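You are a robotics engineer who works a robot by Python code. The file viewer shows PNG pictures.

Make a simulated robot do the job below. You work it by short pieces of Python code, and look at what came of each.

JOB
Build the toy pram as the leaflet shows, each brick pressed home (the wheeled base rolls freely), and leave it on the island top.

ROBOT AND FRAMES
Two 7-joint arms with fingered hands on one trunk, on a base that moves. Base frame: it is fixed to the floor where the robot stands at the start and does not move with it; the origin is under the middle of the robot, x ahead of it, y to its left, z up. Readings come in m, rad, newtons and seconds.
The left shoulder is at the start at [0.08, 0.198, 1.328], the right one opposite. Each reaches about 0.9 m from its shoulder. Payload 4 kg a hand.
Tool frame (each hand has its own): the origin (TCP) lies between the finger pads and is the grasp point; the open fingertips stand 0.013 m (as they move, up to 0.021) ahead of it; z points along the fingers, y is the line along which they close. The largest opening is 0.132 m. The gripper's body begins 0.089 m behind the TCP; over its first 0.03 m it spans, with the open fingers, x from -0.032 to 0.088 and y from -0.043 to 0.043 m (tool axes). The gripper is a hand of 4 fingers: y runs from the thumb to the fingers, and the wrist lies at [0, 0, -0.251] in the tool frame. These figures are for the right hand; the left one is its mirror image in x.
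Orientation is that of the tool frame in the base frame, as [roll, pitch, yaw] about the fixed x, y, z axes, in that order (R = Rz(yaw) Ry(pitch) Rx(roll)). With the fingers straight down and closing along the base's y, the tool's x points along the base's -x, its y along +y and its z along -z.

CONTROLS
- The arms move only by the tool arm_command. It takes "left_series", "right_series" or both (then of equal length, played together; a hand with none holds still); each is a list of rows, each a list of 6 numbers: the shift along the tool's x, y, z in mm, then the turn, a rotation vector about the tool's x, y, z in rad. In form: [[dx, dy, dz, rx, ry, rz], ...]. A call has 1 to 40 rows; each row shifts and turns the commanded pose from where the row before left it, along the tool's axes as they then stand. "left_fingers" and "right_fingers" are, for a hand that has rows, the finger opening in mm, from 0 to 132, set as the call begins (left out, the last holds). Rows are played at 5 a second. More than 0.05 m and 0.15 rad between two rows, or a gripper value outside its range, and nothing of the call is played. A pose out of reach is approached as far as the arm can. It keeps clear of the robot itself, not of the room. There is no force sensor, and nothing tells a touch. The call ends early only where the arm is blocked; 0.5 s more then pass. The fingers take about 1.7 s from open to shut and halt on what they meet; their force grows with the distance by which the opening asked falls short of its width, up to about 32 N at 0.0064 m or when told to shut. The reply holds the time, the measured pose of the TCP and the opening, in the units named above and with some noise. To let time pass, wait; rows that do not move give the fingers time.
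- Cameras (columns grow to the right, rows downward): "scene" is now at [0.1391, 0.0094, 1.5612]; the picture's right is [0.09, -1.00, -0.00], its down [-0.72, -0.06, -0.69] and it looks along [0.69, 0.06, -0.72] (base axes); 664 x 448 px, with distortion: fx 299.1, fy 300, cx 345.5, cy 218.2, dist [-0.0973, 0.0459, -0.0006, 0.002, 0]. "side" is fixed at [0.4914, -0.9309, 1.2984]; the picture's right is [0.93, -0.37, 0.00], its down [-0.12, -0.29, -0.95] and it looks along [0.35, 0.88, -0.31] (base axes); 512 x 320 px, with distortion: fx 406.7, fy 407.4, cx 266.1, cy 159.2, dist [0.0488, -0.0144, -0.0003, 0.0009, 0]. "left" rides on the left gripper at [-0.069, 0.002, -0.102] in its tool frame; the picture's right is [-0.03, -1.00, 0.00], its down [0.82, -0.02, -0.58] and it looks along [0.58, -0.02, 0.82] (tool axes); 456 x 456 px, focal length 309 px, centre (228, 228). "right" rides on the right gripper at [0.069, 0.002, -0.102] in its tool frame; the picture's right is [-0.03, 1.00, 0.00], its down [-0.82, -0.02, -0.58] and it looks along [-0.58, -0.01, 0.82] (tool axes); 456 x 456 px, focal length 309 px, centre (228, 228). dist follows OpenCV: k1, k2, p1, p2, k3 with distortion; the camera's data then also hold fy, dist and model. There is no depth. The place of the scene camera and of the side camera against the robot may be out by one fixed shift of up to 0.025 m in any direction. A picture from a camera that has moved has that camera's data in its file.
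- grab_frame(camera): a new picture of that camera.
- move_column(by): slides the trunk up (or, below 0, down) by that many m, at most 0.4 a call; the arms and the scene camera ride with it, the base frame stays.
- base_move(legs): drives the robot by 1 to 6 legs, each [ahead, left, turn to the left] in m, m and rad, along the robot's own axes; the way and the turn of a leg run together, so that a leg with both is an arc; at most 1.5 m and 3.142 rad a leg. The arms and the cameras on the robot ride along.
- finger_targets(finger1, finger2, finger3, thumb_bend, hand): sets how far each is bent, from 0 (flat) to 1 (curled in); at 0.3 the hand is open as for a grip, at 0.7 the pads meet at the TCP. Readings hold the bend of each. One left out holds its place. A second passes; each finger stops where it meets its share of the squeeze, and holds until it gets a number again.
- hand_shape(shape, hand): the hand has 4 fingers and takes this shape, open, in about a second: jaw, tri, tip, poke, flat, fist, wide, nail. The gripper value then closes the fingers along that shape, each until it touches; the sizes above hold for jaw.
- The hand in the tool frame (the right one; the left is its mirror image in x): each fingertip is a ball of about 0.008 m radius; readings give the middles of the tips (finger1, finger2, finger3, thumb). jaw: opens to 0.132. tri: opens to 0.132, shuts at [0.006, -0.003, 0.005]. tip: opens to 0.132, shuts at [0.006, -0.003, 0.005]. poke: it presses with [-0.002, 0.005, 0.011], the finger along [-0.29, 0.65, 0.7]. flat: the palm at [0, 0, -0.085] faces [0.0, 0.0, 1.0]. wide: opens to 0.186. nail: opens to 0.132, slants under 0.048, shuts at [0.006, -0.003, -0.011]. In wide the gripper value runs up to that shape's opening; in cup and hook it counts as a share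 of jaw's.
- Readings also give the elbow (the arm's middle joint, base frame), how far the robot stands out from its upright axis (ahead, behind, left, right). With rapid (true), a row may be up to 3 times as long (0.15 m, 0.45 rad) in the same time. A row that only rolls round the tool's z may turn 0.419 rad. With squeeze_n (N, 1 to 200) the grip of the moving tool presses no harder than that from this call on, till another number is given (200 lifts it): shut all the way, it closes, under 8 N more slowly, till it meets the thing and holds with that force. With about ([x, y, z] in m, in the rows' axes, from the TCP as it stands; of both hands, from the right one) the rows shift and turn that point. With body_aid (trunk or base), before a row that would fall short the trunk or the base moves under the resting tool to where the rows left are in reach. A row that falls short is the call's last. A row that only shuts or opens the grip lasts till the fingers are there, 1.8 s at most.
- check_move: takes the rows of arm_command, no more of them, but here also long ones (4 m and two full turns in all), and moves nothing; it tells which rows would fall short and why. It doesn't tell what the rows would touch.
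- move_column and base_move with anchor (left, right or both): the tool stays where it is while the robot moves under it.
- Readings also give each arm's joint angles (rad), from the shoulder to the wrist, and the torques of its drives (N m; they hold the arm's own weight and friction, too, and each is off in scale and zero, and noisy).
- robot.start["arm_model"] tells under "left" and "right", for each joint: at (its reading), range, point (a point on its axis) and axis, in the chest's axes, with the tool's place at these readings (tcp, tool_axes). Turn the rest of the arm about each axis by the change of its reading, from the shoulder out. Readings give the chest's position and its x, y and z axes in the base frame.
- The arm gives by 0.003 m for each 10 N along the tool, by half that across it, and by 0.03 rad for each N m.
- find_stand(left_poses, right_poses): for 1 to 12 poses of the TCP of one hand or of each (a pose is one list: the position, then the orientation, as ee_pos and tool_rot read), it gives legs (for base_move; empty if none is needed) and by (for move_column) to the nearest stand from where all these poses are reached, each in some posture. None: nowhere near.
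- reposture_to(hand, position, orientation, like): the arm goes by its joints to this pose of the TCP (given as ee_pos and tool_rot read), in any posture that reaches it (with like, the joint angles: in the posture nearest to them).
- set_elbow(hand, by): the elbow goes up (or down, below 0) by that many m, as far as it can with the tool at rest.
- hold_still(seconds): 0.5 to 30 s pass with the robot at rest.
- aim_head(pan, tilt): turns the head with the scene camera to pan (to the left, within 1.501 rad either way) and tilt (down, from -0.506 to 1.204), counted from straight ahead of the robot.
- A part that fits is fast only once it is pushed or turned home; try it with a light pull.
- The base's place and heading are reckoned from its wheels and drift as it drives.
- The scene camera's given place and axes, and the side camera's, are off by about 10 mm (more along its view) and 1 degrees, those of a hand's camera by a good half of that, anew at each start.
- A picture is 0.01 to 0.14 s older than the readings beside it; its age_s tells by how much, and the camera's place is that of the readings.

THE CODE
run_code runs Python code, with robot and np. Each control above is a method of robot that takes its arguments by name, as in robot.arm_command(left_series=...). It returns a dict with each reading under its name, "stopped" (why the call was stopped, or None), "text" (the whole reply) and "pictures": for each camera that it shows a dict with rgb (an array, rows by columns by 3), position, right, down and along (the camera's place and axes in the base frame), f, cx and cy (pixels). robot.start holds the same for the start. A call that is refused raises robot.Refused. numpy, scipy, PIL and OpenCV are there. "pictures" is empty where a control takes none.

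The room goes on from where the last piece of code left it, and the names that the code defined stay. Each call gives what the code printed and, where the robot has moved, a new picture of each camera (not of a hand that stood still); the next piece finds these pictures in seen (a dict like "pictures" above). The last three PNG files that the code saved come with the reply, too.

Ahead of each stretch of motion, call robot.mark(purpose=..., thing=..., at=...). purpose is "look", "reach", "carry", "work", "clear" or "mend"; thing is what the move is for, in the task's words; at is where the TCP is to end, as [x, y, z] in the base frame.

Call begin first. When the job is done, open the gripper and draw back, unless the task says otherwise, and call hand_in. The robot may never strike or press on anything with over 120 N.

Request:
begin()

```text
The code runs in /workdir/runs/start0.
time_s: 0.0
left_ee_pos: [0.3695, 0.1181, 0.9862]
left_tool_rot: [-3.141, 0.001, 3.141]
left_opening: 0.1318
left_shape: jaw
left_bend: [0.3, 0.3, 0.3, 0.3]
left_fingertips: [[-0.0185, 0.0738, 0.0051], [0.0182, 0.0743, 0.005], [0.0187, -0.074, 0.0053], [-0.0182, -0.0743, 0.0053]]
left_joint angles: [-0.267, -0.885, 1.66, 1.285, 1.848, 2.859, -2.597]
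left_joint torques: [-0.46, 3.02, 9.35, 7.73, -0.05, -0.05, 0.03]
left_elbow: [0.0958, 0.1951, 1.1237]
right_ee_pos: [0.3514, -0.1628, 0.9876]
right_tool_rot: [-3.142, 0.001, 3.139]
right_opening: 0.1319
right_shape: jaw
right_bend: [0.3, 0.3, 0.3, 0.3]
right_fingertips: [[0.0178, 0.0735, 0.0044], [-0.018, 0.0742, 0.0052], [-0.0185, -0.0746, 0.0046], [0.018, -0.0742, 0.0052]]
right_joint angles: [-0.126, -1.014, 1.66, 1.415, 1.847, 2.861, 0.401]
right_joint torques: [0.79, 1.67, 14.21, 5.11, -0.22, 0.16, -0.12]
right_elbow: [0.0678, -0.1963, 1.1283]
trunk travel left (down, up): [-0.737, 0.103]
robot x, y, heading: [-0.0006, -0.0007, 0.002]
stands out: [0.465, 0.275, 0.299, 0.275]
chest position: [0.0009, -0.0006, 1.3269]
chest axes: [[1.0, 0.0, -0.0009], [0.0, 1.0, 0.0001], [0.0009, -0.0001, 1.0]]
head pan, tilt: [0.087, 0.805]
at 0 s; pictures: scene, right, left, side
```

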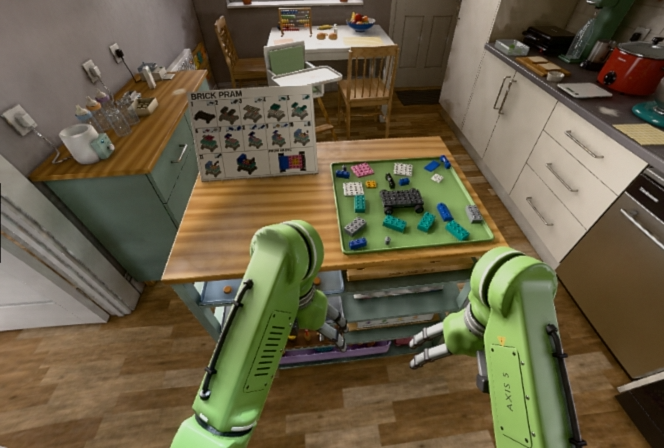

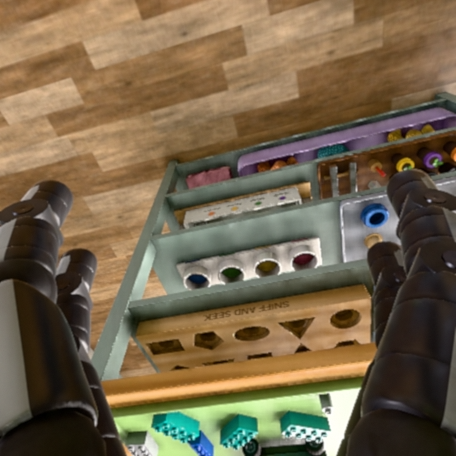

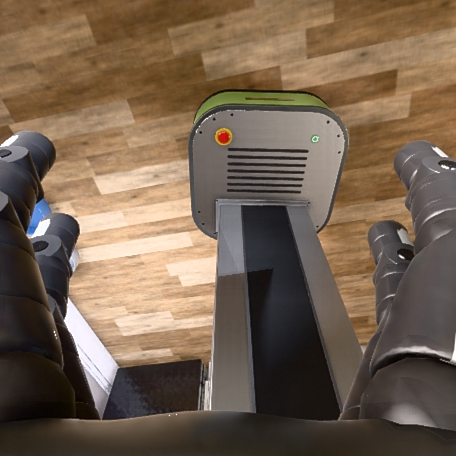

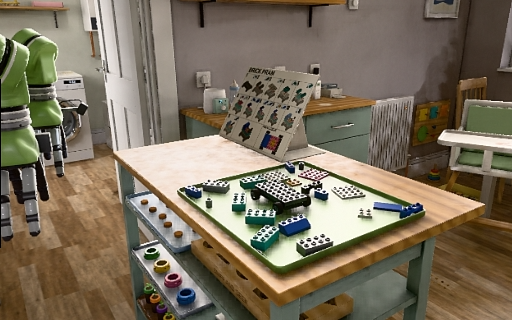

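```python
from PIL import Image
import cv2, json
S=robot.start
print(S.keys())
for k,v in S['pictures'].items():
    print(k,{a:(b if a!='rgb' else b.shape) for a,b in v.items()})
print(S['arm_model'])
def crop(p,box,s,name):
    rgb=p['rgb'] if isinstance(p,dict) else p
    im=Image.fromarray(np.asarray(rgb).astype(np.uint8)).crop(box)
    im=im.resize((int(im.width*s),int(im.height*s)),Image.LANCZOS); im.save(name); return im
crop(S['pictures']['scene'],(180,75,330,190),8,'a.png')
crop(S['pictures']['scene'],(320,140,510,265),6,'b.png')
crop(S['pictures']['side'],(160,55,440,290),4,'c.png')
```

```text
dict_keys(['stopped', 'text', 'time_s', 'left_ee_pos', 'left_tool_rot', 'left_opening', 'left_shape', 'left_bend', 'left_fingertips', 'left_joint angles', 'left_joint torques', 'left_elbow', 'right_ee_pos', 'right_tool_rot', 'right_opening', 'right_shape', 'right_bend', 'right_fingertips', 'right_joint angles', 'right_joint torques', 'right_elbow', 'trunk travel left (down, up)', 'robot x, y, heading', 'stands out', 'chest position', 'chest axes', 'head pan, tilt', 'pictures', 'arm_model'])
scene {'position': array([0.1391, 0.0094, 1.5612]), 'right': array([ 8.780e-02, -9.961e-01, -2.000e-04]), 'down': array([-0.7187, -0.0633, -0.6924]), 'along': array([ 0.6897,  0.0609, -0.7215]), 'f': 299.1, 'cx': 345.5, 'cy': 218.2, 'fy': 300.0, 'dist': array([-0.0973,  0.0459, -0.0006,  0.002 ,  0.    ]), 'model': 'radial', 'age_s': 0.082, 'rgb': (448, 664, 3)}
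right {'position': array([ 0.2834, -0.1621,  1.0875]), 'right': array([ 2.490e-02,  9.997e-01, -4.000e-04]), 'down': array([ 0.816 , -0.0201,  0.5776]), 'along': array([ 0.5775, -0.0147, -0.8163]), 'f': 308.6, 'cx': 228.0, 'cy': 228.0, 'age_s': 0.081, 'rgb': (456, 456, 3)}
left {'position': array([0.4399, 0.1194, 1.0885]), 'right': array([ 2.650e-02, -9.997e-01,  6.000e-04]), 'down': array([-0.8151, -0.0213,  0.579 ]), 'along': array([-0.5788, -0.0159, -0.8153]), 'f': 308.6, 'cx': 228.0, 'cy': 228.0, 'age_s': 0.091, 'rgb': (456, 456, 3)}
side {'position': array([ 0.4914, -0.9309,  1.2984]), 'right': array([ 0.9284, -0.3717,  0.    ]), 'down': array([-0.1154, -0.2883, -0.9506]), 'along': array([ 0.3533,  0.8825, -0.3105]), 'f': 406.7, 'cx': 266.1, 'cy': 159.2, 'fy': 407.4, 'dist': array([ 0.0488, -0.0144, -0.0003,  0.0009,  0.    ]), 'model': 'radial', 'age_s': 0.083, 'rgb': (320, 512, 3)}
{'left': {'at': [-0.26704, -0.88418, 1.65998, 1.28491, 1.84883, 2.8585, -2.59635], 'range': [[-1.8675, 1.8675], [-1.15192, 2.16421], [-0.45379, 1.65806], [0.03491, 2.56563], [-2.86234, 2.86234], [-2.86234, 2.86234], [-3.00197, 3.00197]], 'point': [[0.0788, 0.1976, 0.1002], [0.0789, 0.1976, 0.0002], [-0.0463, 0.2319, -0.1064], [0.092, 0.1941, -0.2009], [0.1914, 0.1669, -0.1867], [0.3679, 0.1186, -0.0889], [0.368, 0.1185, -0.1589]], 'axis': [[-0.0009, 0.0001, 1.0], [-0.2639, -0.9646, -0.0001], [-0.2639, -0.9646, -0.0001], [-0.2639, -0.9646, -0.0001], [-0.8507, 0.2328, -0.4713], [-0.7414, 0.4492, 0.4987], [-0.0016, 0.0008, 1.0]], 'slides': [False, False, False, False, False, False, False], 'tcp': [0.3683, 0.1184, -0.3402], 'tool_axes': [[-1.0, -0.0004, -0.0016], [-0.0004, 1.0, -0.0008], [0.0016, -0.0008, -1.0]]}, 'right': {'at': [-0.12584, -1.01473, 1.65998, 1.41564, 1.84708, 2.86007, 0.4023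], 'range': [[-1.8675, 1.8675], [-1.15192, 2.16421], [-0.45379, 1.65806], [0.03491, 2.56563], [-2.86234, 2.86234], [-2.86234, 2.86234], [-3.00197, 3.00197]], 'point': [[0.0788, -0.1974, 0.1003], [0.0789, -0.1974, 0.0002], [-0.0626, -0.2153, -0.0886], [0.0663, -0.1991, -0.2009], [0.1686, -0.1861, -0.1867], [0.3501, -0.1631, -0.0888], [0.3502, -0.1631, -0.1588]], 'axis': [[0.0009, -0.0001, -1.0], [0.1256, -0.9921, 0.0002], [0.1256, -0.9921, 0.0002], [0.1256, -0.9921, 0.0002], [0.8748, 0.1108, 0.4716], [0.7977, 0.3389, -0.4988], [0.0016, 0.0001, -1.0]], 'slides': [False, False, False, False, False, False, False], 'tcp': [0.3505, -0.1631, -0.3402], 'tool_axes': [[-1.0, 0.0001, -0.0016], [0.0001, 1.0, 0.0001], [0.0016, 0.0001, -1.0]]}}
at 0 s; pictures: a.png, b.png, c.png
```

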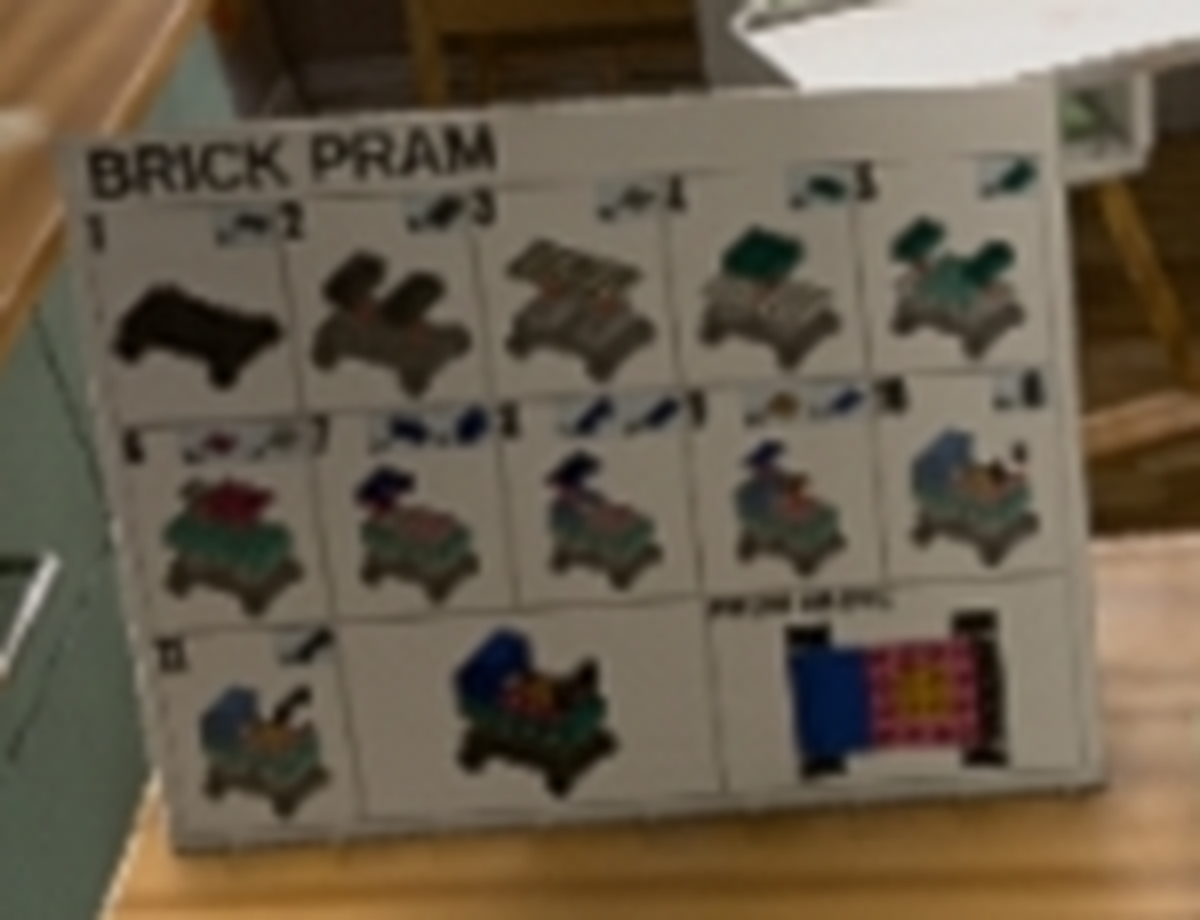

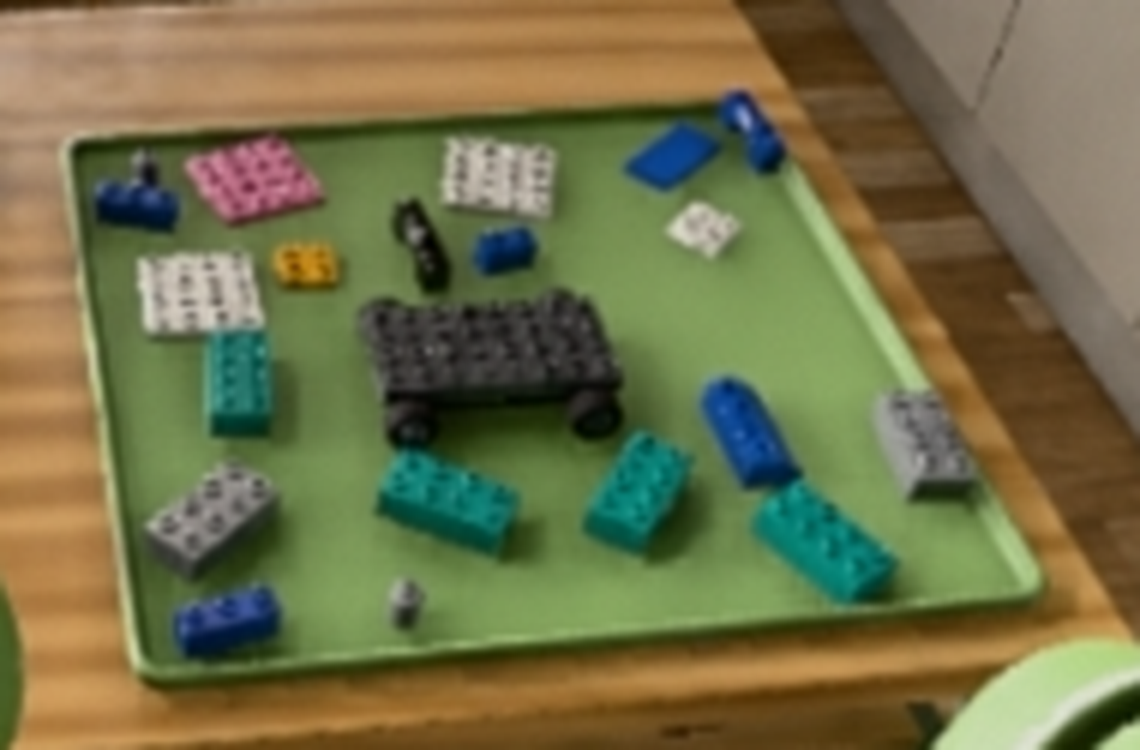

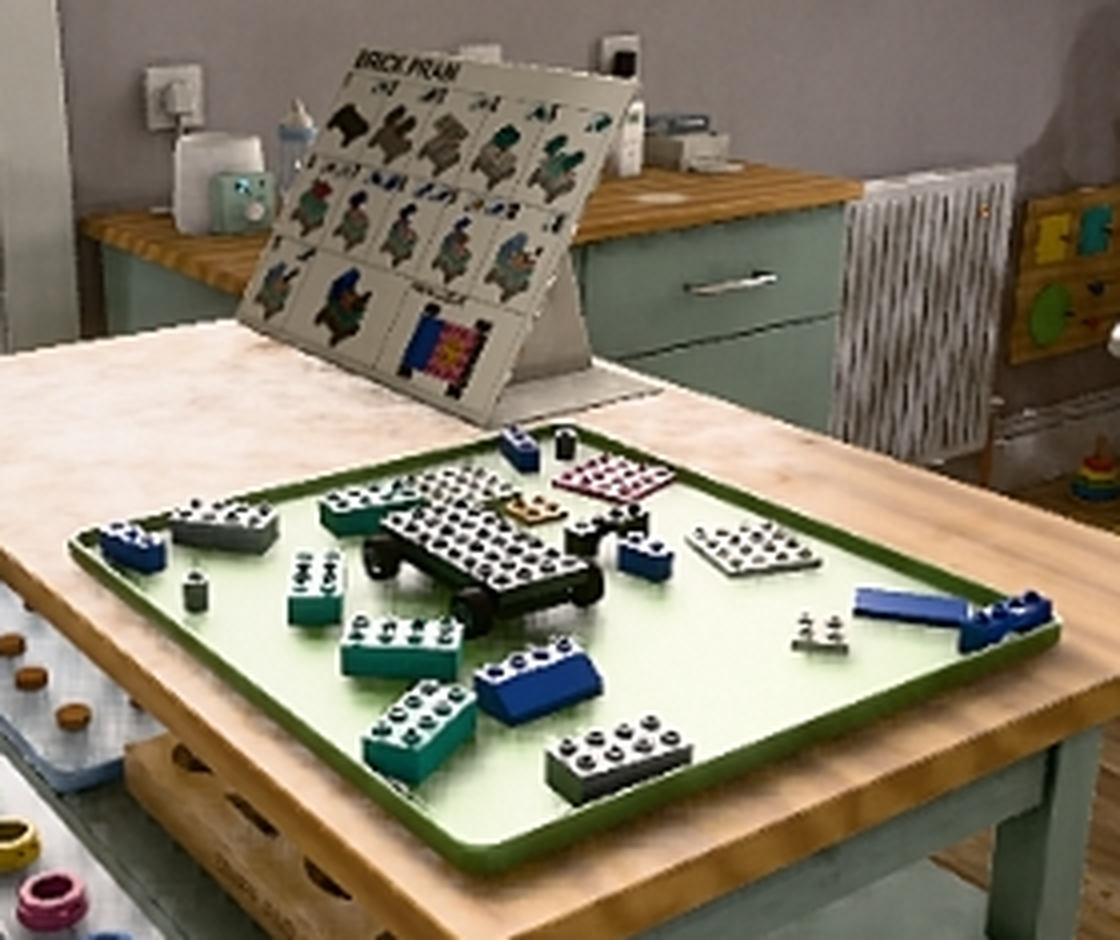

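```python
from scipy.spatial.transform import Rotation as Rot
np.set_printoptions(precision=4,suppress=True,linewidth=160)
def camK(p):
    return np.array([[p['f'],0,p['cx']],[0,p.get('fy',p['f']),p['cy']],[0,0,1.]]), np.array(p.get('dist',np.zeros(5)),float)
def camR(p):
    M=np.array([p['right'],p['down'],p['along']],float).T
    u,s,vt=np.linalg.svd(M); return u@vt
def ray(p,uv):
    K,d=camK(p); n=cv2.undistortPoints(np.array([[uv]],float),K,d)[0,0]
    v=camR(p)@np.array([n[0],n[1],1]); return np.array(p['position'],float),v/np.linalg.norm(v)
def proj(p,X):
    K,d=camK(p); X=np.atleast_2d(X).astype(float); Xc=(X-np.array(p['position']))@camR(p)
    uv,_=cv2.projectPoints(Xc,np.zeros(3),np.zeros(3),K,d); return uv[:,0]
def onz(p,uv,z):
    o,v=ray(p,uv); return o+v*(z-o[2])/v[2]
def tri(obs):
    A=np.zeros((3,3));b=np.zeros(3)
    rs=[ray(p,uv) for p,uv in obs]
    for o,v in rs:
        M=np.eye(3)-np.outer(v,v);A+=M;b+=M@o
    X=np.linalg.solve(A,b)
    return X,[np.linalg.norm((np.eye(3)-np.outer(v,v))@(X-o)) for o,v in rs]
sc=S['pictures']['scene'];sd=S['pictures']['side']
def B(x,y): return (320+x/6-.5,140+y/6-.5)
def A_(x,y): return (180+x/8-.5,75+y/8-.5)
def C(x,y): return (160+x/4-.5,55+y/4-.5)
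for n,a,b in [('tray nl',B(140,680),C(72,545)),('tray nr',B(1042,590),C(480,862)),('tray fl',B(65,143),C(560,425)),('cyl',B(405,600),C(196,592)),('white22',B(704,228),C(820,635)),('pink',B(254,180),C(617,478)),
  ('leaf bl',A_(175,852),C(238,322)),('leaf br',A_(1105,788),C(487,424)),('leaf tl',A_(58,140),C(358,44)),('leaf tr',A_(1055,78),C(638,82)),('isl nl',(162,279),(112,152)),('isl fr',(442,136),(485,205))]:
    print(n,*tri([(sc,a),(sd,b)]))
```

```text
tray nl [0.6423 0.0613 0.8941] [np.float64(0.0008239165843027386), np.float64(0.0008239165843027339)]
tray nr [ 0.736  -0.3756  0.8978] [np.float64(0.0033465942898351273), np.float64(0.0033465942898351863)]
tray fl [1.0361 0.1451 0.9041] [np.float64(0.0036533942458369458), np.float64(0.0036533942458367493)]
cyl [ 0.6937 -0.0607  0.9031] [np.float64(0.0007851458239709325), np.float64(0.0007851458239705312)]
white22 [ 1.0032 -0.2417  0.8988] [np.float64(0.001696492231507434), np.float64(0.001696492231507726)]
pink [1.0211 0.0276 0.8993] [np.float64(9.99548666332453e-05), np.float64(9.995486663342226e-05)]
leaf bl [0.9055 0.5961 0.8928] [np.float64(0.0076311771377160645), np.float64(0.007631177137716379)]
leaf br [0.9906 0.1859 0.8955] [np.float64(0.0007663889447991548), np.float64(0.0007663889447993056)]
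leaf tl [1.0421 0.6168 1.157 ] [np.float64(0.007890779185079622), np.float64(0.007890779185079265)]
leaf tr [1.1303 0.2131 1.1559] [np.float64(0.004784776105318967), np.float64(0.004784776105318938)]
isl nl [0.5062 0.5381 0.8836] [np.float64(0.008535282130232824), np.float64(0.008535282130232781)]
isl fr [ 1.2935 -0.3015  0.897 ] [np.float64(0.000806309016092481), np.float64(0.0008063090160921763)]
at 0 s; pictures: none, as the robot has not moved
```

```python
from scipy.optimize import least_squares
AM=S['arm_model']
def fk(hand,q):
    m=AM[hand]; R=np.eye(3); t=np.zeros(3); pts=[]; axs=[]
    for i in range(7):
        p=R@np.array(m['point'][i])+t; a=R@np.array(m['axis'][i]); a/=np.linalg.norm(a)
        pts.append(p); axs.append(a)
        Ri=Rot.from_rotvec(a*(q[i]-m['at'][i])).as_matrix()
        R=Ri@R; t=Ri@(t-p)+p
    return R@np.array(m['tcp'])+t, R@np.array(m['tool_axes']).T, np.array(pts), np.array(axs)
def ik(hand,p,R,q0=None):
    m=AM[hand]; rg=np.array(m['range']); q0=np.clip(np.array(m['at'] if q0 is None else q0),rg[:,0]+.01,rg[:,1]-.01)
    def f(q):
        P,Q,_,_=fk(hand,q); return np.r_[(P-p)*10,Rot.from_matrix(Q@R.T).as_rotvec(),(q-q0)*1e-3]
    r=least_squares(f,q0,bounds=(rg[:,0],rg[:,1])); e=f(r.x)
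    return r.x,np.linalg.norm(e[:3])/10,np.linalg.norm(e[3:6])
th=np.arctan2(0.208,0.978); U=np.array([np.cos(th),np.sin(th),0]); V=np.array([-np.sin(th),np.cos(th),0])
parts0={'b13a':(137,203),'cylA':(146,168),'pink':(254,180),'w44a':(198,293),'yel':(306,265),'karch':(420,240),'w44b':(498,177),'b12':(505,245),'tile':(673,155),'barch':(750,125),'w22':(704,228),'tealA':(240,372),'base':(492,345),'greyA':(213,510),'tealB':(450,490),'tealC':(640,480),'slope':(742,425),'tealD':(826,530),'greyB':(928,435),'b13b':(226,612),'cylB':(405,595)}
for n,b in parts0.items():
    X=onz(sc,B(*b),0.905); print(n,X,'uv',round(X@U,3),round(X@V,3))
Rd=np.diag([-1.,1,-1])
for dz in (-0.44,-0.36,-0.28,-0.2):
    out=[]
    for r in (0.25,0.3,0.35,0.55,0.6,0.63,0.66,0.69,0.72):
        q,e,er=ik('right',np.array([0.079+r,-0.198,dz]),Rd); out.append((r,round(e,3),round(er,2)))
    print(dz,[(a,float(b),float(c)) for a,b,c in out])
```

```text
b13a [0.9852 0.0955 0.905 ] uv 0.983 -0.112
cylA [1.0199 0.0933 0.905 ] uv 1.017 -0.121
pink [1.0137 0.0274 0.905 ] uv 0.997 -0.184
w44a [0.9068 0.0536 0.905 ] uv 0.898 -0.136
yel [ 0.9366 -0.0061  0.905 ] uv 0.915 -0.201
karch [ 0.9653 -0.0714  0.905 ] uv 0.929 -0.271
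w44b [ 1.0303 -0.1195  0.905 ] uv 0.983 -0.331
b12 [ 0.9653 -0.1205  0.905 ] uv 0.919 -0.319
tile [ 1.0635 -0.2288  0.905 ] uv 0.993 -0.445
barch [ 1.1007 -0.2817  0.905 ] uv 1.018 -0.505
w22 [ 0.9924 -0.2389  0.905 ] uv 0.921 -0.44
tealA [0.8442 0.0265 0.905 ] uv 0.831 -0.15
base [ 0.8779 -0.1092  0.905 ] uv 0.836 -0.289
greyA [0.743  0.0343 0.905 ] uv 0.734 -0.121
tealB [ 0.767  -0.0835  0.905 ] uv 0.733 -0.241
tealC [ 0.7824 -0.1803  0.905 ] uv 0.728 -0.339
slope [ 0.8273 -0.2382  0.905 ] uv 0.76 -0.405
tealD [ 0.7559 -0.2702  0.905 ] uv 0.683 -0.422
greyB [ 0.8286 -0.3362  0.905 ] uv 0.741 -0.501
b13b [0.6785 0.0239 0.905 ] uv 0.669 -0.118
cylB [ 0.6962 -0.0604  0.905 ] uv 0.668 -0.204
-0.44 [(0.25, 0.0, 0.0), (0.3, 0.0, 0.0), (0.35, 0.0, 0.0), (0.55, 0.0, 0.0), (0.6, 0.0, 0.0), (0.63, 0.002, 0.04), (0.66, 0.006, 0.14), (0.69, 0.012, 0.25), (0.72, 0.018, 0.35)]
-0.36 [(0.25, 0.0, 0.0), (0.3, 0.0, 0.0), (0.35, 0.0, 0.0), (0.55, 0.0, 0.0), (0.6, 0.0, 0.0), (0.63, 0.0, 0.0), (0.66, 0.003, 0.08), (0.69, 0.008, 0.18), (0.72, 0.013, 0.29)]
-0.28 [(0.25, 0.01, 0.2), (0.3, 0.006, 0.19), (0.35, 0.006, 0.17), (0.55, 0.0, 0.0), (0.6, 0.0, 0.0), (0.63, 0.0, 0.0), (0.66, 0.002, 0.05), (0.69, 0.006, 0.15), (0.72, 0.011, 0.26)]
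-0.2 [(0.25, 0.017, 0.45), (0.3, 0.013, 0.42), (0.35, 0.013, 0.41), (0.55, 0.0, 0.0), (0.6, 0.0, 0.0), (0.63, 0.0, 0.0), (0.66, 0.002, 0.05), (0.69, 0.006, 0.15), (0.72, 0.01, 0.26)]
at 0 s; pictures: none, as the robot has not moved
```

```python
pr=S['pictures']['right'];pl=S['pictures']['left']
for n,uv in [('leg foot',(172,162)),('leg foot2',(445,93))]:
    X=onz(pr,uv,0);print(n,X,X@U,X@V)
for z in (0.05,0.15,0.2,0.25,0.3):
    print(z,[onz(pl,uv,z)[:2] for uv in [(265,90),(265,107),(190,160),(348,160),(215,240)]])
for uv in [(162,279),(340,266),(490,256)]:
    X=onz(sc,uv,0.89);print(X,X@U,X@V)
for z in (0.1,0.15,0.2):
    X=onz(pr,(330,140),z);print('low shelf',X@U)
r=robot.grab_frame(camera='scene'); print(r.keys()); print(r['text'])
```

```text
leg foot [ 0.7445 -0.3841  0.    ] 0.648275757684592 -0.5305359572266491
leg foot2 [0.5254 0.5468 0.    ] 0.6277102329771613 0.42556564870680313
0.05 [array([ 0.2358, -0.0026]), array([ 0.1848, -0.0075]), array([-0.0033,  0.2427]), array([ 0.0115, -0.3211]), array([-0.3612,  0.1527])]
0.15 [array([0.2554, 0.0091]), array([0.2094, 0.0047]), array([0.0394, 0.2308]), array([ 0.0528, -0.2787]), array([-0.2841,  0.1495])]
0.2 [array([0.2653, 0.015 ]), array([0.2216, 0.0108]), array([0.0607, 0.2248]), array([ 0.0734, -0.2575]), array([-0.2455,  0.1479])]
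0.25 [array([0.2751, 0.0209]), array([0.2339, 0.0169]), array([0.082 , 0.2189]), array([ 0.094 , -0.2363]), array([-0.2069,  0.1463])]
0.3 [array([0.2849, 0.0268]), array([0.2462, 0.023 ]), array([0.1034, 0.213 ]), array([ 0.1146, -0.2151]), array([-0.1683,  0.1447])]
[0.5122 0.5382 0.89  ] 0.6129531158050795 0.41990659106516265
[0.6015 0.0652 0.89  ] 0.6018951946614864 -0.06130874090529258
[ 0.6693 -0.3532  0.89  ] 0.5811922535713013 -0.484659739236616
low shelf 0.6582932540085938
low shelf 0.6372900047067458
low shelf 0.6162867554048981
dict_keys(['stopped', 'text', 'taken', 'pictures'])
taken
at 0 s; pictures: none, as the robot has not moved
```

```python
tgt=0.335*U-0.12*V; t=th-0.002
M=np.array([[np.sin(t),-(1-np.cos(t))],[1-np.cos(t),np.sin(t)]])/t
al=np.linalg.solve(M,tgt[:2]); print(al)
robot.mark(purpose='reach',thing='the toy pram bricks on the island',at=list(tgt+0.351*U-0.163*V+[0,0,0.987]))
r=robot.base_move(legs=[[float(al[0]),float(al[1]),float(t)]]); print(r['text']); last=r
```

```text
[ 0.3464 -0.0841]
time_s: 3.0
left_ee_pos: [0.6928, 0.1399, 0.9877]
left_tool_rot: [-3.141, 0.0, -2.944]
left_opening: 0.1318
left_shape: jaw
left_bend: [0.3, 0.3, 0.3, 0.3]
left_fingertips: [[-0.0185, 0.0738, 0.0051], [0.0182, 0.0743, 0.005], [0.0187, -0.074, 0.0053], [-0.0182, -0.0743, 0.0053]]
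left_joint angles: [-0.267, -0.883, 1.662, 1.281, 1.848, 2.859, -2.597]
left_joint torques: [-0.38, 2.79, 9.26, 7.76, -0.03, -0.01, 0.05]
left_elbow: [0.4054, 0.1569, 1.1264]
right_ee_pos: [0.731, -0.1398, 0.9863]
right_tool_rot: [3.139, 0.0, -2.946]
right_opening: 0.1319
right_shape: jaw
right_bend: [0.3, 0.3, 0.3, 0.3]
right_fingertips: [[0.0178, 0.0735, 0.0044], [-0.018, 0.0742, 0.0052], [-0.0185, -0.0746, 0.0046], [0.018, -0.0742, 0.0052]]
right_joint angles: [-0.126, -1.014, 1.662, 1.412, 1.847, 2.861, 0.401]
right_joint torques: [0.72, 1.24, 13.99, 4.95, -0.24, 0.18, -0.08]
right_elbow: [0.4585, -0.2311, 1.1278]
trunk travel left (down, up): [-0.737, 0.103]
robot x, y, heading: [0.3536, -0.0485, 0.196]
stands out: [0.466, 0.275, 0.298, 0.275]
chest position: [0.3551, -0.0483, 1.327]
chest axes: [[0.9808, 0.1949, -0.0019], [-0.1949, 0.9808, 0.0003], [0.0019, 0.0, 1.0]]
head pan, tilt: [0.087, 0.805]
at 3 s; pictures: scene, right, left, side
```

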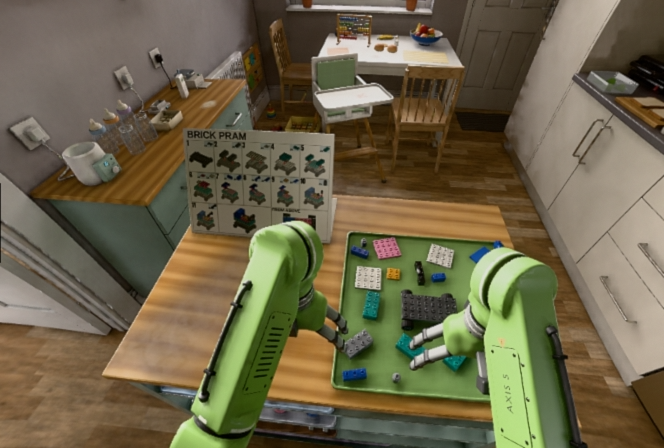

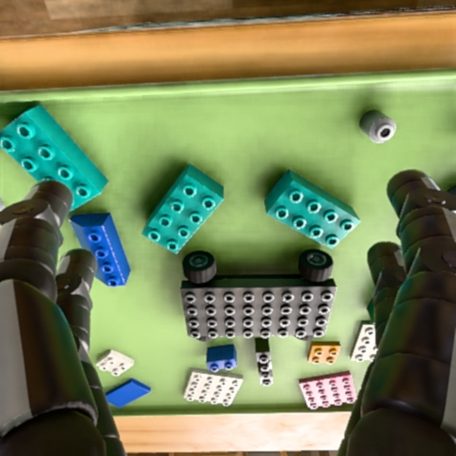

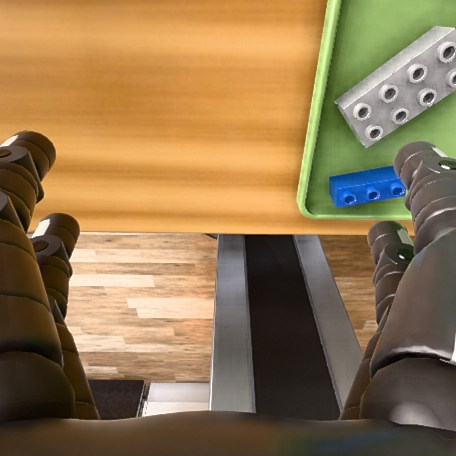

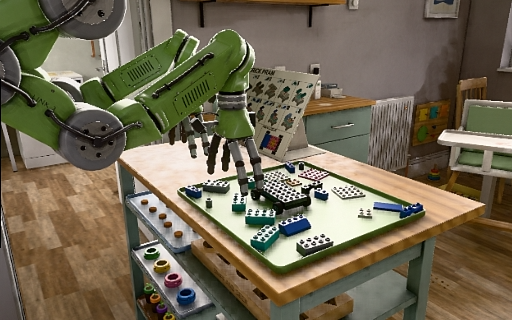

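```python
seen1=dict(seen)
def RPY(r): return Rot.from_euler('xyz',r).as_matrix()
def meas(r,h): return np.array(r[h+'_ee_pos'],float),RPY(r[h+'_tool_rot'])
cmd={h:meas(last,h) for h in ('left','right')}
from scipy.interpolate import CubicSpline, PchipInterpolator
def plan(start,wps,v=0.04,w=0.13,nmin=2,n=None,blend=0.03):
    """smooth path through waypoints [(p,R)...] with rounded corners; returns list of poses"""
    P=[start]+list(wps); dense=[]
    for (p0,R0),(p1,R1) in zip(P[:-1],P[1:]):
        rv=Rot.from_matrix(R0.T@R1).as_rotvec(); L=max(np.linalg.norm(p1-p0)/v,np.linalg.norm(rv)/w); k=max(1,int(np.ceil(L*20)))
        for i in range(k): dense.append((p0+(p1-p0)*i/k,R0@Rot.from_rotvec(rv*i/k).as_matrix()))
    dense.append(P[-1]); N=len(dense)
    hw=int(blend/v*20)
    if len(P)>2 and hw>0:
        ps=np.array([d[0] for d in dense]); Rs=Rot.from_matrix(np.array([d[1] for d in dense])); nd=[]
        for i in range(N):
            h=min(hw,i,N-1-i); nd.append((ps[i-h:i+h+1].mean(0),Rs[i-h:i+h+1].mean().as_matrix()))
        dense=nd
    L=(N-1)/20
    if n is None: n=max(nmin,int(np.ceil(L+1.5)))
    wt=np.ones(n)
    if n>=4: wt[0]=wt[-1]=0.4; 
    if n>=7: wt[1]=wt[-2]=0.85
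    s=np.cumsum(wt)/wt.sum()*(N-1); out=[]
    for x in s:
        i=min(int(x),N-2); f=x-i; (p0,R0),(p1,R1)=dense[i],dense[i+1]
        out.append((p0+(p1-p0)*f,R0@Rot.from_rotvec(Rot.from_matrix(R0.T@R1).as_rotvec()*f).as_matrix()))
    return out
def torows(start,poses):
    rows=[];p0,R0=start
    for p,R in poses:
        rows.append([float(x) for x in np.r_[R0.T@(p-p0)*1000,Rot.from_matrix(R0.T@R).as_rotvec()]]); p0,R0=p,R
    return rows
def report(r,hs):
    print('t',r['time_s'],'stopped',r['stopped'],'chest z',r['chest position'][2])
    for h in hs:
        p,R=meas(r,h); print(h,'pos',p,'uvz',np.array([p@U,p@V,p[2]]),'err mm',(p-cmd[h][0])*1000,'rot err',Rot.from_matrix(R@cmd[h][1].T).as_rotvec(),'open',r[h+'_opening'],'q',r[h+'_joint angles'])
def go(left=None,right=None,lf=None,rf=None,check=False,quiet=False,pad=0,extra={},**kw):
    global last
    W={h:w for h,w in (('left',left),('right',right)) if w is not None}
    pl={h:plan(cmd[h],w,**kw) for h,w in W.items()}
    n=max(len(x) for x in pl.values()); kw2=dict(kw);kw2['n']=n
    pl={h:plan(cmd[h],w,**kw2) for h,w in W.items()}
    args={h+'_series':torows(cmd[h],pl[h])+[[0.]*6]*pad for h in W}
    if check:
        r=robot.check_move(**args); print(n,r['text']); return r
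    if lf is not None: args['left_fingers']=float(lf)
    if rf is not None: args['right_fingers']=float(rf)
    r=robot.arm_command(**args,**extra); last=r
    for h in W: cmd[h]=pl[h][-1]
    if not quiet: report(r,list(W))
    return r
crop(seen['scene'],(175,115,345,250),7,'a.png')
s1=seen['scene']
Lbl,_=tri([(s1,(191.5,232)),(sd,C(238,322))]);Lbr,_=tri([(s1,(330.5,241.5)),(sd,C(487,424))]);Ltl,_=tri([(s1,(183,128)),(sd,C(358,44))]);Ltr,_=tri([(s1,(334.5,133.5)),(sd,C(638,82))])
print(Lbl,Lbr,Ltl,Ltr)
Lc=(Lbl+Lbr+Ltl+Ltr)/4; Lx=(Lbr+Ltr-Lbl-Ltl);Lx/=np.linalg.norm(Lx); Ly=(Ltl+Ltr-Lbl-Lbr);Ly-=Lx*(Ly@Lx);Ly/=np.linalg.norm(Ly); Ln=np.cross(Lx,Ly); print(Lc,Lx,Ly,Ln)
CAM={}
for h in ('left','right'):
    p,R=meas(last,h); c=seen[h]; CAM[h]=(R.T@(np.array(c['position'])-p),R.T@camR(c)); print(CAM[h])
def tool_for_cam(h,pos,Rc):
    t,Rr=CAM[h]; R=Rc@Rr.T; return pos-R@t,R
def leafpose(a,b,d):
    return tool_for_cam('left',Lc+a*Lx+b*Ly+d*Ln,np.array([Lx,-Ly,-Ln]).T)
w1=leafpose(0.13,0.0,0.185); print(w1)
go(left=[w1],check=True)
```

```text
[0.9097 0.6025 0.8885] [0.9919 0.1812 0.8988] [1.0451 0.6129 1.1577] [1.1293 0.2069 1.1576]
[1.019  0.4009 1.0257] [ 0.1972 -0.9803  0.0122] [0.4503 0.1016 0.8871] [-0.8708 -0.1694  0.4615]
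(array([-0.0697,  0.0008, -0.0994]), array([[-0.0249,  0.8149,  0.5791],
       [-0.9997, -0.0214, -0.013 ],
       [ 0.0018, -0.5792,  0.8152]]))
(array([ 0.068 ,  0.0021, -0.1022]), array([[-0.0242, -0.8165, -0.5768],
       [ 0.9997, -0.0191, -0.0149],
       [ 0.0011, -0.577 ,  0.8168]]))
(array([0.9895, 0.2635, 1.0572]), array([[ 0.1324, -0.1988,  0.9711],
       [ 0.0397,  0.98  ,  0.1952],
       [-0.9904,  0.0127,  0.1376]]))
15 every row is in reach
left fingertips at the last pose, as now bent (base frame): [[0.977, 0.336, 1.076], [0.981, 0.337, 1.041], [1.011, 0.192, 1.039], [1.006, 0.191, 1.074]]
at 3 s; pictures: scene, side, a.png
```

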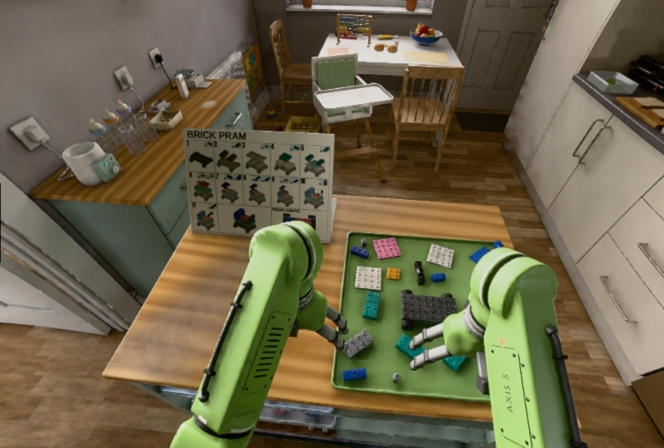

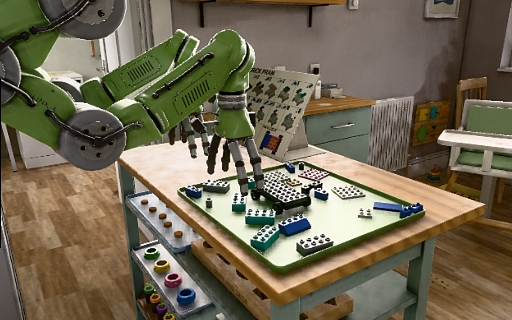

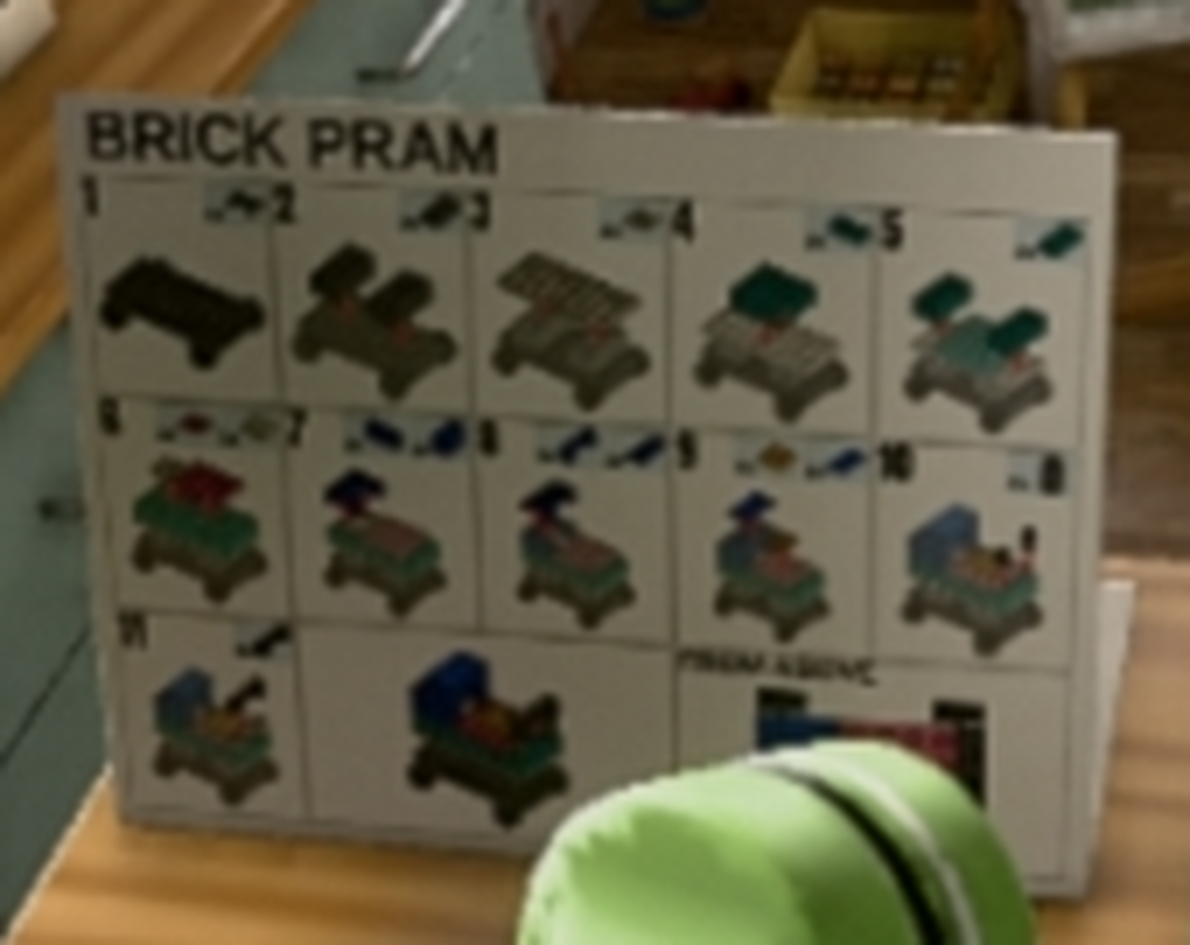

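```python
ps=np.array([robot.grab_frame(camera='left')['pictures']['left']['position'] for i in range(6)]);print(ps, ps.std(0))
w1=leafpose(-0.125,0.0,0.19)
r=go(left=[w1],check=True)
if 'every row is in reach' in r['text']:
    robot.mark(purpose='look',thing='the leaflet',at=[float(x) for x in w1[0]])
    go(left=[w1])
def avg(cam,n=6):
    ps=[robot.grab_frame(camera=cam)['pictures'][cam] for i in range(n)]
    p=dict(ps[-1]); p['rgb']=np.mean([np.asarray(q['rgb'],float) for q in ps],0)
    for k in ('position','right','down','along'): p[k]=np.mean([q[k] for q in ps],0)
    return p
LF=[avg('left')]
crop(LF[0],(0,0,456,456),3,'a.png')
```

```text
[[0.761  0.1544 1.0871]
 [0.761  0.1544 1.0871]
 [0.761  0.1544 1.0871]
 [0.761  0.1544 1.0871]
 [0.761  0.1544 1.0871]
 [0.761  0.1544 1.0871]] [0. 0. 0.]
15 left hand would fall short: row 8, 9, 10, 11, 12, 13, 14, 15 (row 8: joint 5 at its end (1 is at the shoulder); short by 0.006 m and 0.017 rad; another posture of the arm reaches the last pose; with body_aid the robot looks for a place from which the rows are in reach)
left fingertips at the last pose, as now bent (base frame): [[0.923, 0.585, 1.075], [0.927, 0.586, 1.04], [0.957, 0.441, 1.038], [0.952, 0.44, 1.074]]
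at 3 s; pictures: scene, side, a.png
```

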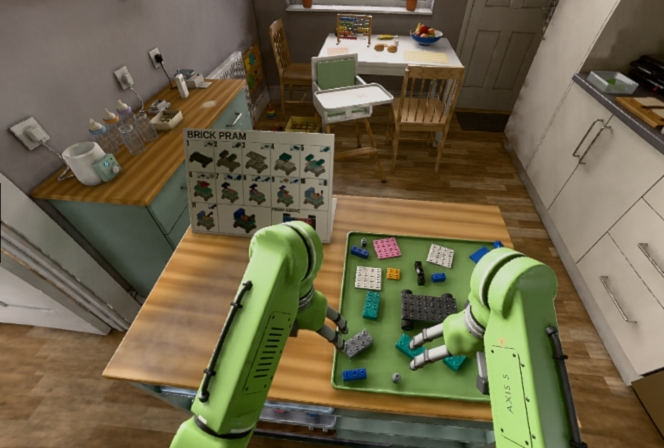

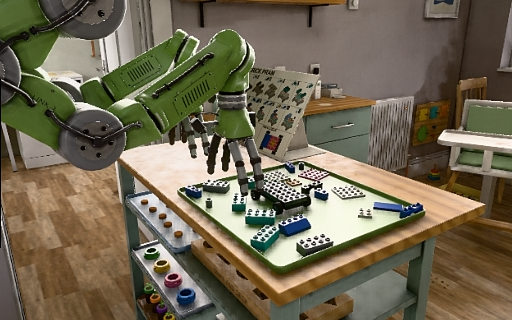

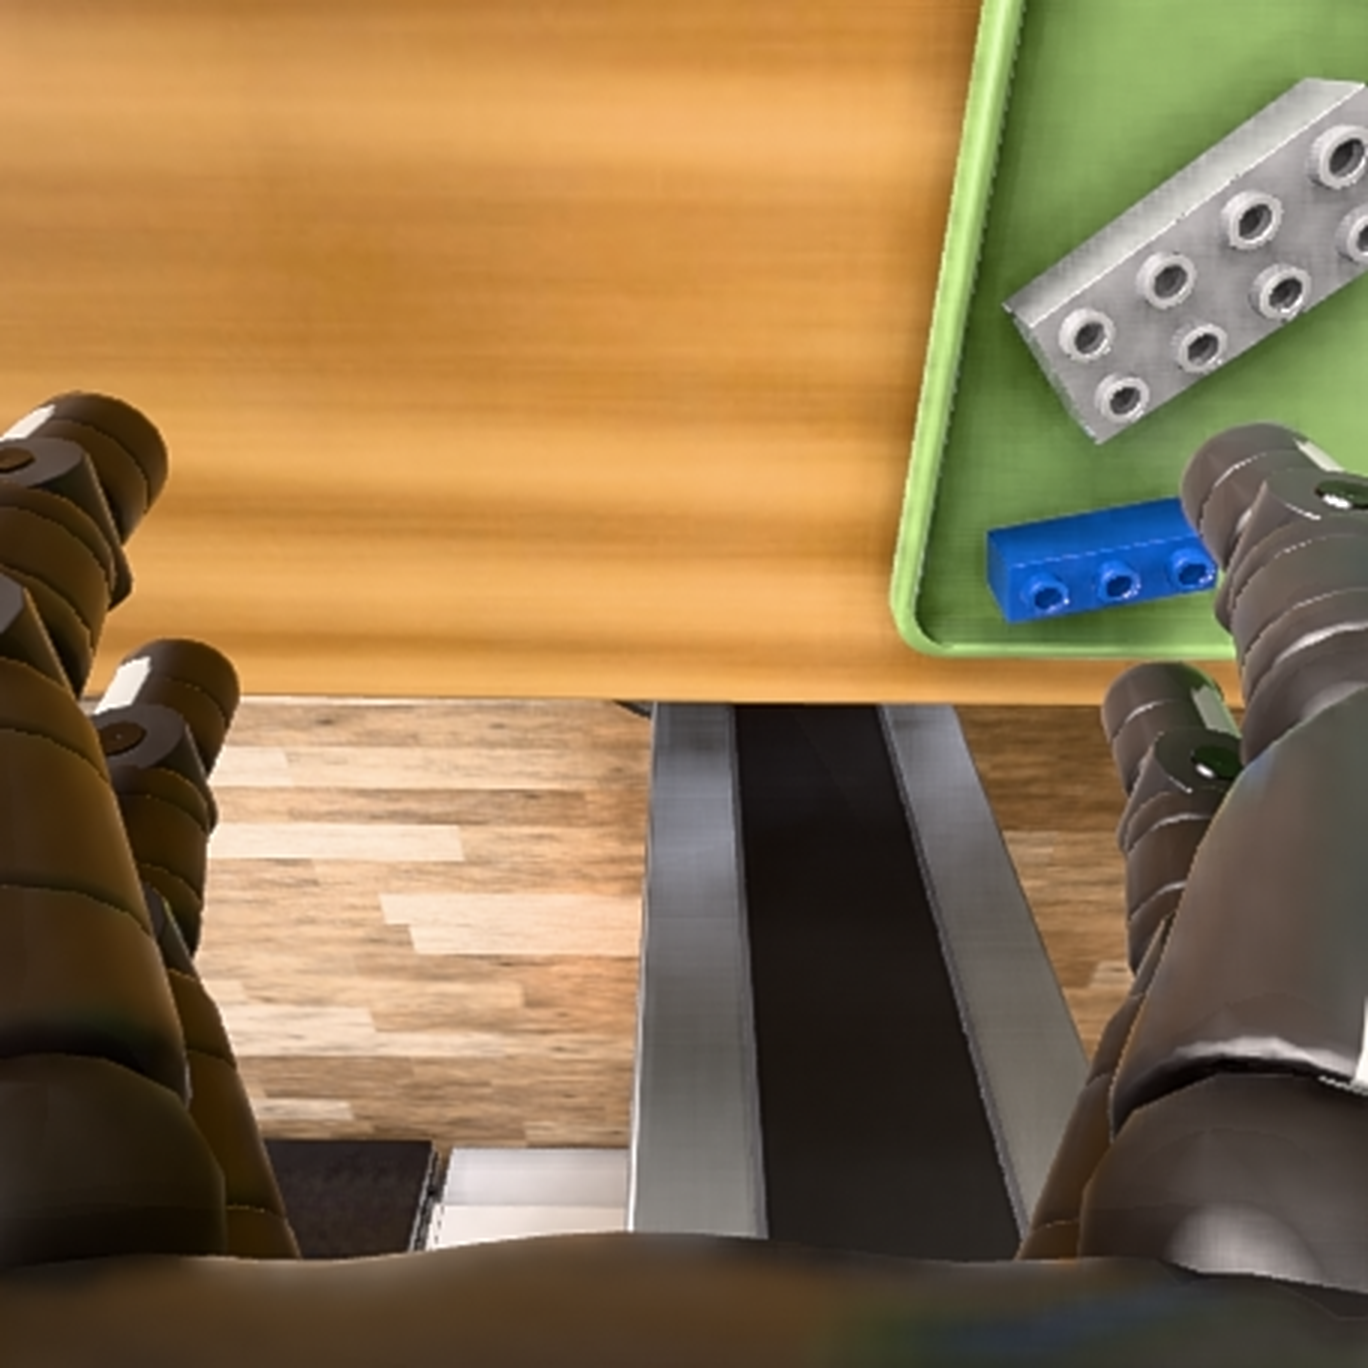

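```python
def leafpose(a,b,d,yaw=0,pit=0,roll=0):
    Rc=np.array([Lx,-Ly,-Ln]).T@Rot.from_euler('yxz',[-yaw,-pit,roll]).as_matrix()
    return tool_for_cam('left',Lc+a*Lx+b*Ly-d*Rc[:,2],Rc)
def chk(h,wps,**kw):
    pl=plan(cmd[h],wps,**kw); rows=torows(cmd[h],pl)
    if len(rows)>40: rows=torows(cmd[h],plan(cmd[h],wps,n=40))
    t=robot.check_move(**{h+'_series':rows})['text']; return len(rows),t.split('\n')[0][:260]
def chest(r=None):
    r=r or last; return np.array(r['chest position']),np.array(r['chest axes']).T
def track(h,wps,q=None,start=None):
    cp,cR=chest(); q=np.array(last[h+'_joint angles'] if q is None else q); out=[]
    for p,R in plan(start or cmd[h],wps):
        q,e,er=ik(h,cR.T@(p-cp),cR.T@R,q); out.append(np.r_[q,e,er])
    return np.array(out)
for yaw,pit in [(0,0),(0.25,0),(0.35,0),(0.3,0.2),(0,0.3)]:
    W=[leafpose(-0.125,0,0.19,yaw,pit)]
    print(yaw,pit,chk('left',W)); print(track('left',W)[-1])
W=[leafpose(0.125,0,0.19),leafpose(-0.125,0,0.19)]
print(chk('left',W));print(track('left',W))
```

```text
0 0 (15, 'left hand would fall short: row 8, 9, 10, 11, 12, 13, 14, 15 (row 8: joint 5 at its end (1 is at the shoulder); short by 0.006 m and 0.017 rad; another posture of the arm reaches the last pose; with body_aid the robot looks for a place from which the rows are ')
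[ 0.5983  0.4669 -0.4339  1.6932  1.7653 -0.6844  0.2355  0.      0.    ]
0.25 0 (15, 'left hand would fall short: row 10, 11, 12, 13, 14, 15 (row 10: joint 5 at its end (1 is at the shoulder); short by 0.017 m and 0.07 rad; another posture of the arm reaches the last pose; with body_aid the robot looks for a place from which the rows are in rea')
[ 0.4461 -0.3035  1.0946  0.7166  2.391  -0.3677 -0.7529  0.      0.    ]
0.35 0 (15, 'left hand would fall short: row 11, 12, 13, 14 (row 11: joint 5 at its end (1 is at the shoulder); short by 0.005 m and 0.017 rad; another posture of the arm reaches the last pose; with body_aid the robot looks for a place from which the rows are in reach)')
[ 0.3781  0.3802 -0.4538  1.81    1.5198 -0.1012 -0.058   0.      0.0001]
0.3 0.2 (14, 'left hand would fall short: row 11, 12, 13, 14 (row 11: joint 5 at its end (1 is at the shoulder); short by 0.029 m and 0.105 rad; another posture of the arm reaches the last pose; with body_aid the robot looks for a place from which the rows are in reach)')
[ 0.318   0.4169 -0.4538  1.9598  2.8623  0.4546 -1.7368  0.0021  0.1371]
0 0.3 (14, 'left hand would fall short: row 9, 10, 11, 12, 13, 14 (row 9: joint 5 at its end (1 is at the shoulder); short by 0.011 m and 0.035 rad; another posture of the arm reaches the last pose; with body_aid the robot looks for a place from which the rows are in reac')
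[ 0.3568  0.4043 -0.2114  1.9191  2.8623  0.9415 -1.8871  0.0058  0.3864]
(21, 'every row is in reach')
[[-0.2627 -0.851   1.5988  1.3537  1.868   2.8214 -2.5727  0.      0.    ]
 [-0.2554 -0.7753  1.4538  1.4968  1.9343  2.714  -2.4992  0.      0.    ]
 [-0.2456 -0.6974  1.2966  1.6405  2.0351  2.5572 -2.3938  0.      0.    ]
 [-0.234  -0.6372  1.1583  1.7562  2.1471  2.3759 -2.2803  0.      0.    ]
 [-0.2202 -0.5939  1.0381  1.8448  2.2599  2.1767 -2.1682  0.      0.    ]
 [-0.2038 -0.5622  0.9316  1.908   2.3675  1.9642 -2.0627  0.      0.    ]
 [-0.1849 -0.5361  0.8355  1.9469  2.4675  1.7413 -1.9656  0.      0.    ]
 [-0.1637 -0.5097  0.7474  1.9621  2.5591  1.5106 -1.8771  0.      0.    ]
 [-0.1408 -0.4792  0.6676  1.9525  2.6426  1.274  -1.7959  0.      0.    ]
 [-0.1171 -0.4379  0.5912  1.9211  2.7178  1.035  -1.7205  0.      0.    ]
 [-0.0935 -0.3837  0.5188  1.8674  2.7846  0.7943 -1.6476  0.      0.    ]
 [-0.0708 -0.3142  0.4484  1.7924  2.8393  0.5524 -1.5705  0.      0.    ]
 [-0.0499 -0.2302  0.3833  1.6929  2.8623  0.3078 -1.466   0.      0.    ]
 [-0.0105 -0.2733  0.5766  1.4308  2.8623  0.0567 -1.3342  0.      0.    ]
 [ 0.0852 -0.4544  1.0173  1.032   2.5621 -0.1636 -0.9152  0.      0.    ]
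 [ 0.1963 -0.4969  1.1846  0.8427  2.3973 -0.3051 -0.676   0.      0.    ]
 [ 0.3027 -0.4764  1.2491  0.7222  2.3001 -0.4267 -0.5164  0.      0.    ]
 [ 0.4026 -0.4189  1.2623  0.6295  2.2397 -0.5379 -0.3991  0.      0.    ]
 [ 0.4947 -0.334   1.2406  0.5501  2.204  -0.641  -0.3105  0.      0.    ]
 [ 0.5665 -0.2441  1.2001  0.4878  2.1885 -0.7228 -0.2531  0.      0.    ]
 [ 0.5983 -0.1966  1.1747  0.4592  2.1853 -0.7597 -0.2312  0.      0.    ]]
at 3 s; pictures: scene, side
```

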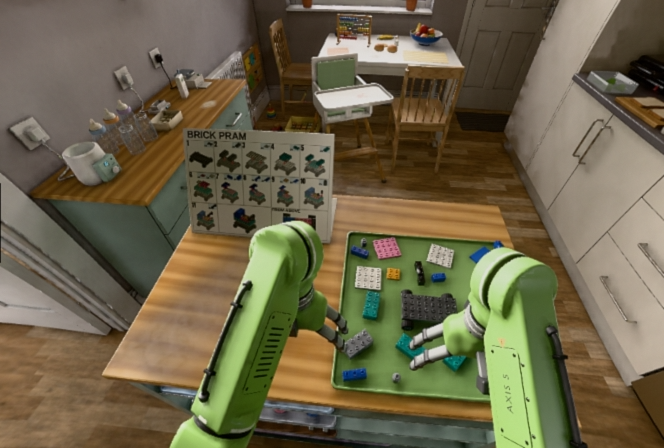

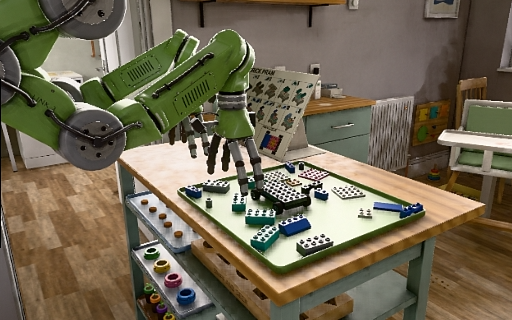

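```python
W=[leafpose(-0.125,0,0.19,0,0,np.pi)]
# choose the roll direction that unwinds joint 7
p0,R0=cmd['left']; p1,R1=W[0]
best=None
for sg in (1,-1):
    Rm=R0@Rot.from_rotvec([0,0,sg*np.pi/2]).as_matrix()
    Rm1=R1@Rot.from_rotvec([0,0,-sg*np.pi/2]).as_matrix()
    Rmid=Rot.from_matrix([Rm,Rm1]).mean().as_matrix()
    WW=[((p0+p1)/2+[0,0,0.01],Rmid),W[0]]
    c=chk('left',WW); print(sg,c, track('left',WW)[-1])
    if 'every row' in c[1]: best=WW
if best:
    c2=chk('left',best+[leafpose(0.125,0,0.19,0,0,np.pi)]);print(c2)
    robot.mark(purpose='look',thing='the leaflet',at=[float(x) for x in p1])
    go(left=best)
    LF=[avg('left')]
    def showleaf(p,name,s=3):
        im=np.clip(p['rgb'],0,255)[::-1,::-1]
        crop(im,(40,40,416,456),s,name)
    showleaf(LF[0],'a.png')
```

```text
1 (27, 'left hand would fall short: row 4, 5, 6, 7, 8, 9, 10, 11, 12, 13, 14, 15, 16, 17, 18, 19, 20, 21, 22, 23, 24, 25, 26 (row 4: joint 3, 7 at its end (1 is at the shoulder); short by 0.004 m and 0.017 rad; another posture of the arm reaches the last pose; with bo') [ 0.4605  0.4664  1.2657  0.0855  0.72   -1.6701 -1.5379  0.      0.    ]
-1 (26, 'every row is in reach') [0.4605 0.7516 0.1735 1.2625 2.5878 2.1881 0.4082 0.     0.    ]
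(33, 'every row is in reach')
t 9.2 stopped None chest z 1.336
left pos [0.9333 0.5107 1.0552] uvz [1.0191 0.3054 1.0552] err mm [-1.1574 -0.2596  0.0695] rot err [ 0.0004  0.0015 -0.0024] open 0.1318 q [0.459, 0.611, 0.452, 1.07, 2.634, 2.107, 0.443]
at 9 s; pictures: scene, left, side, a.png
```

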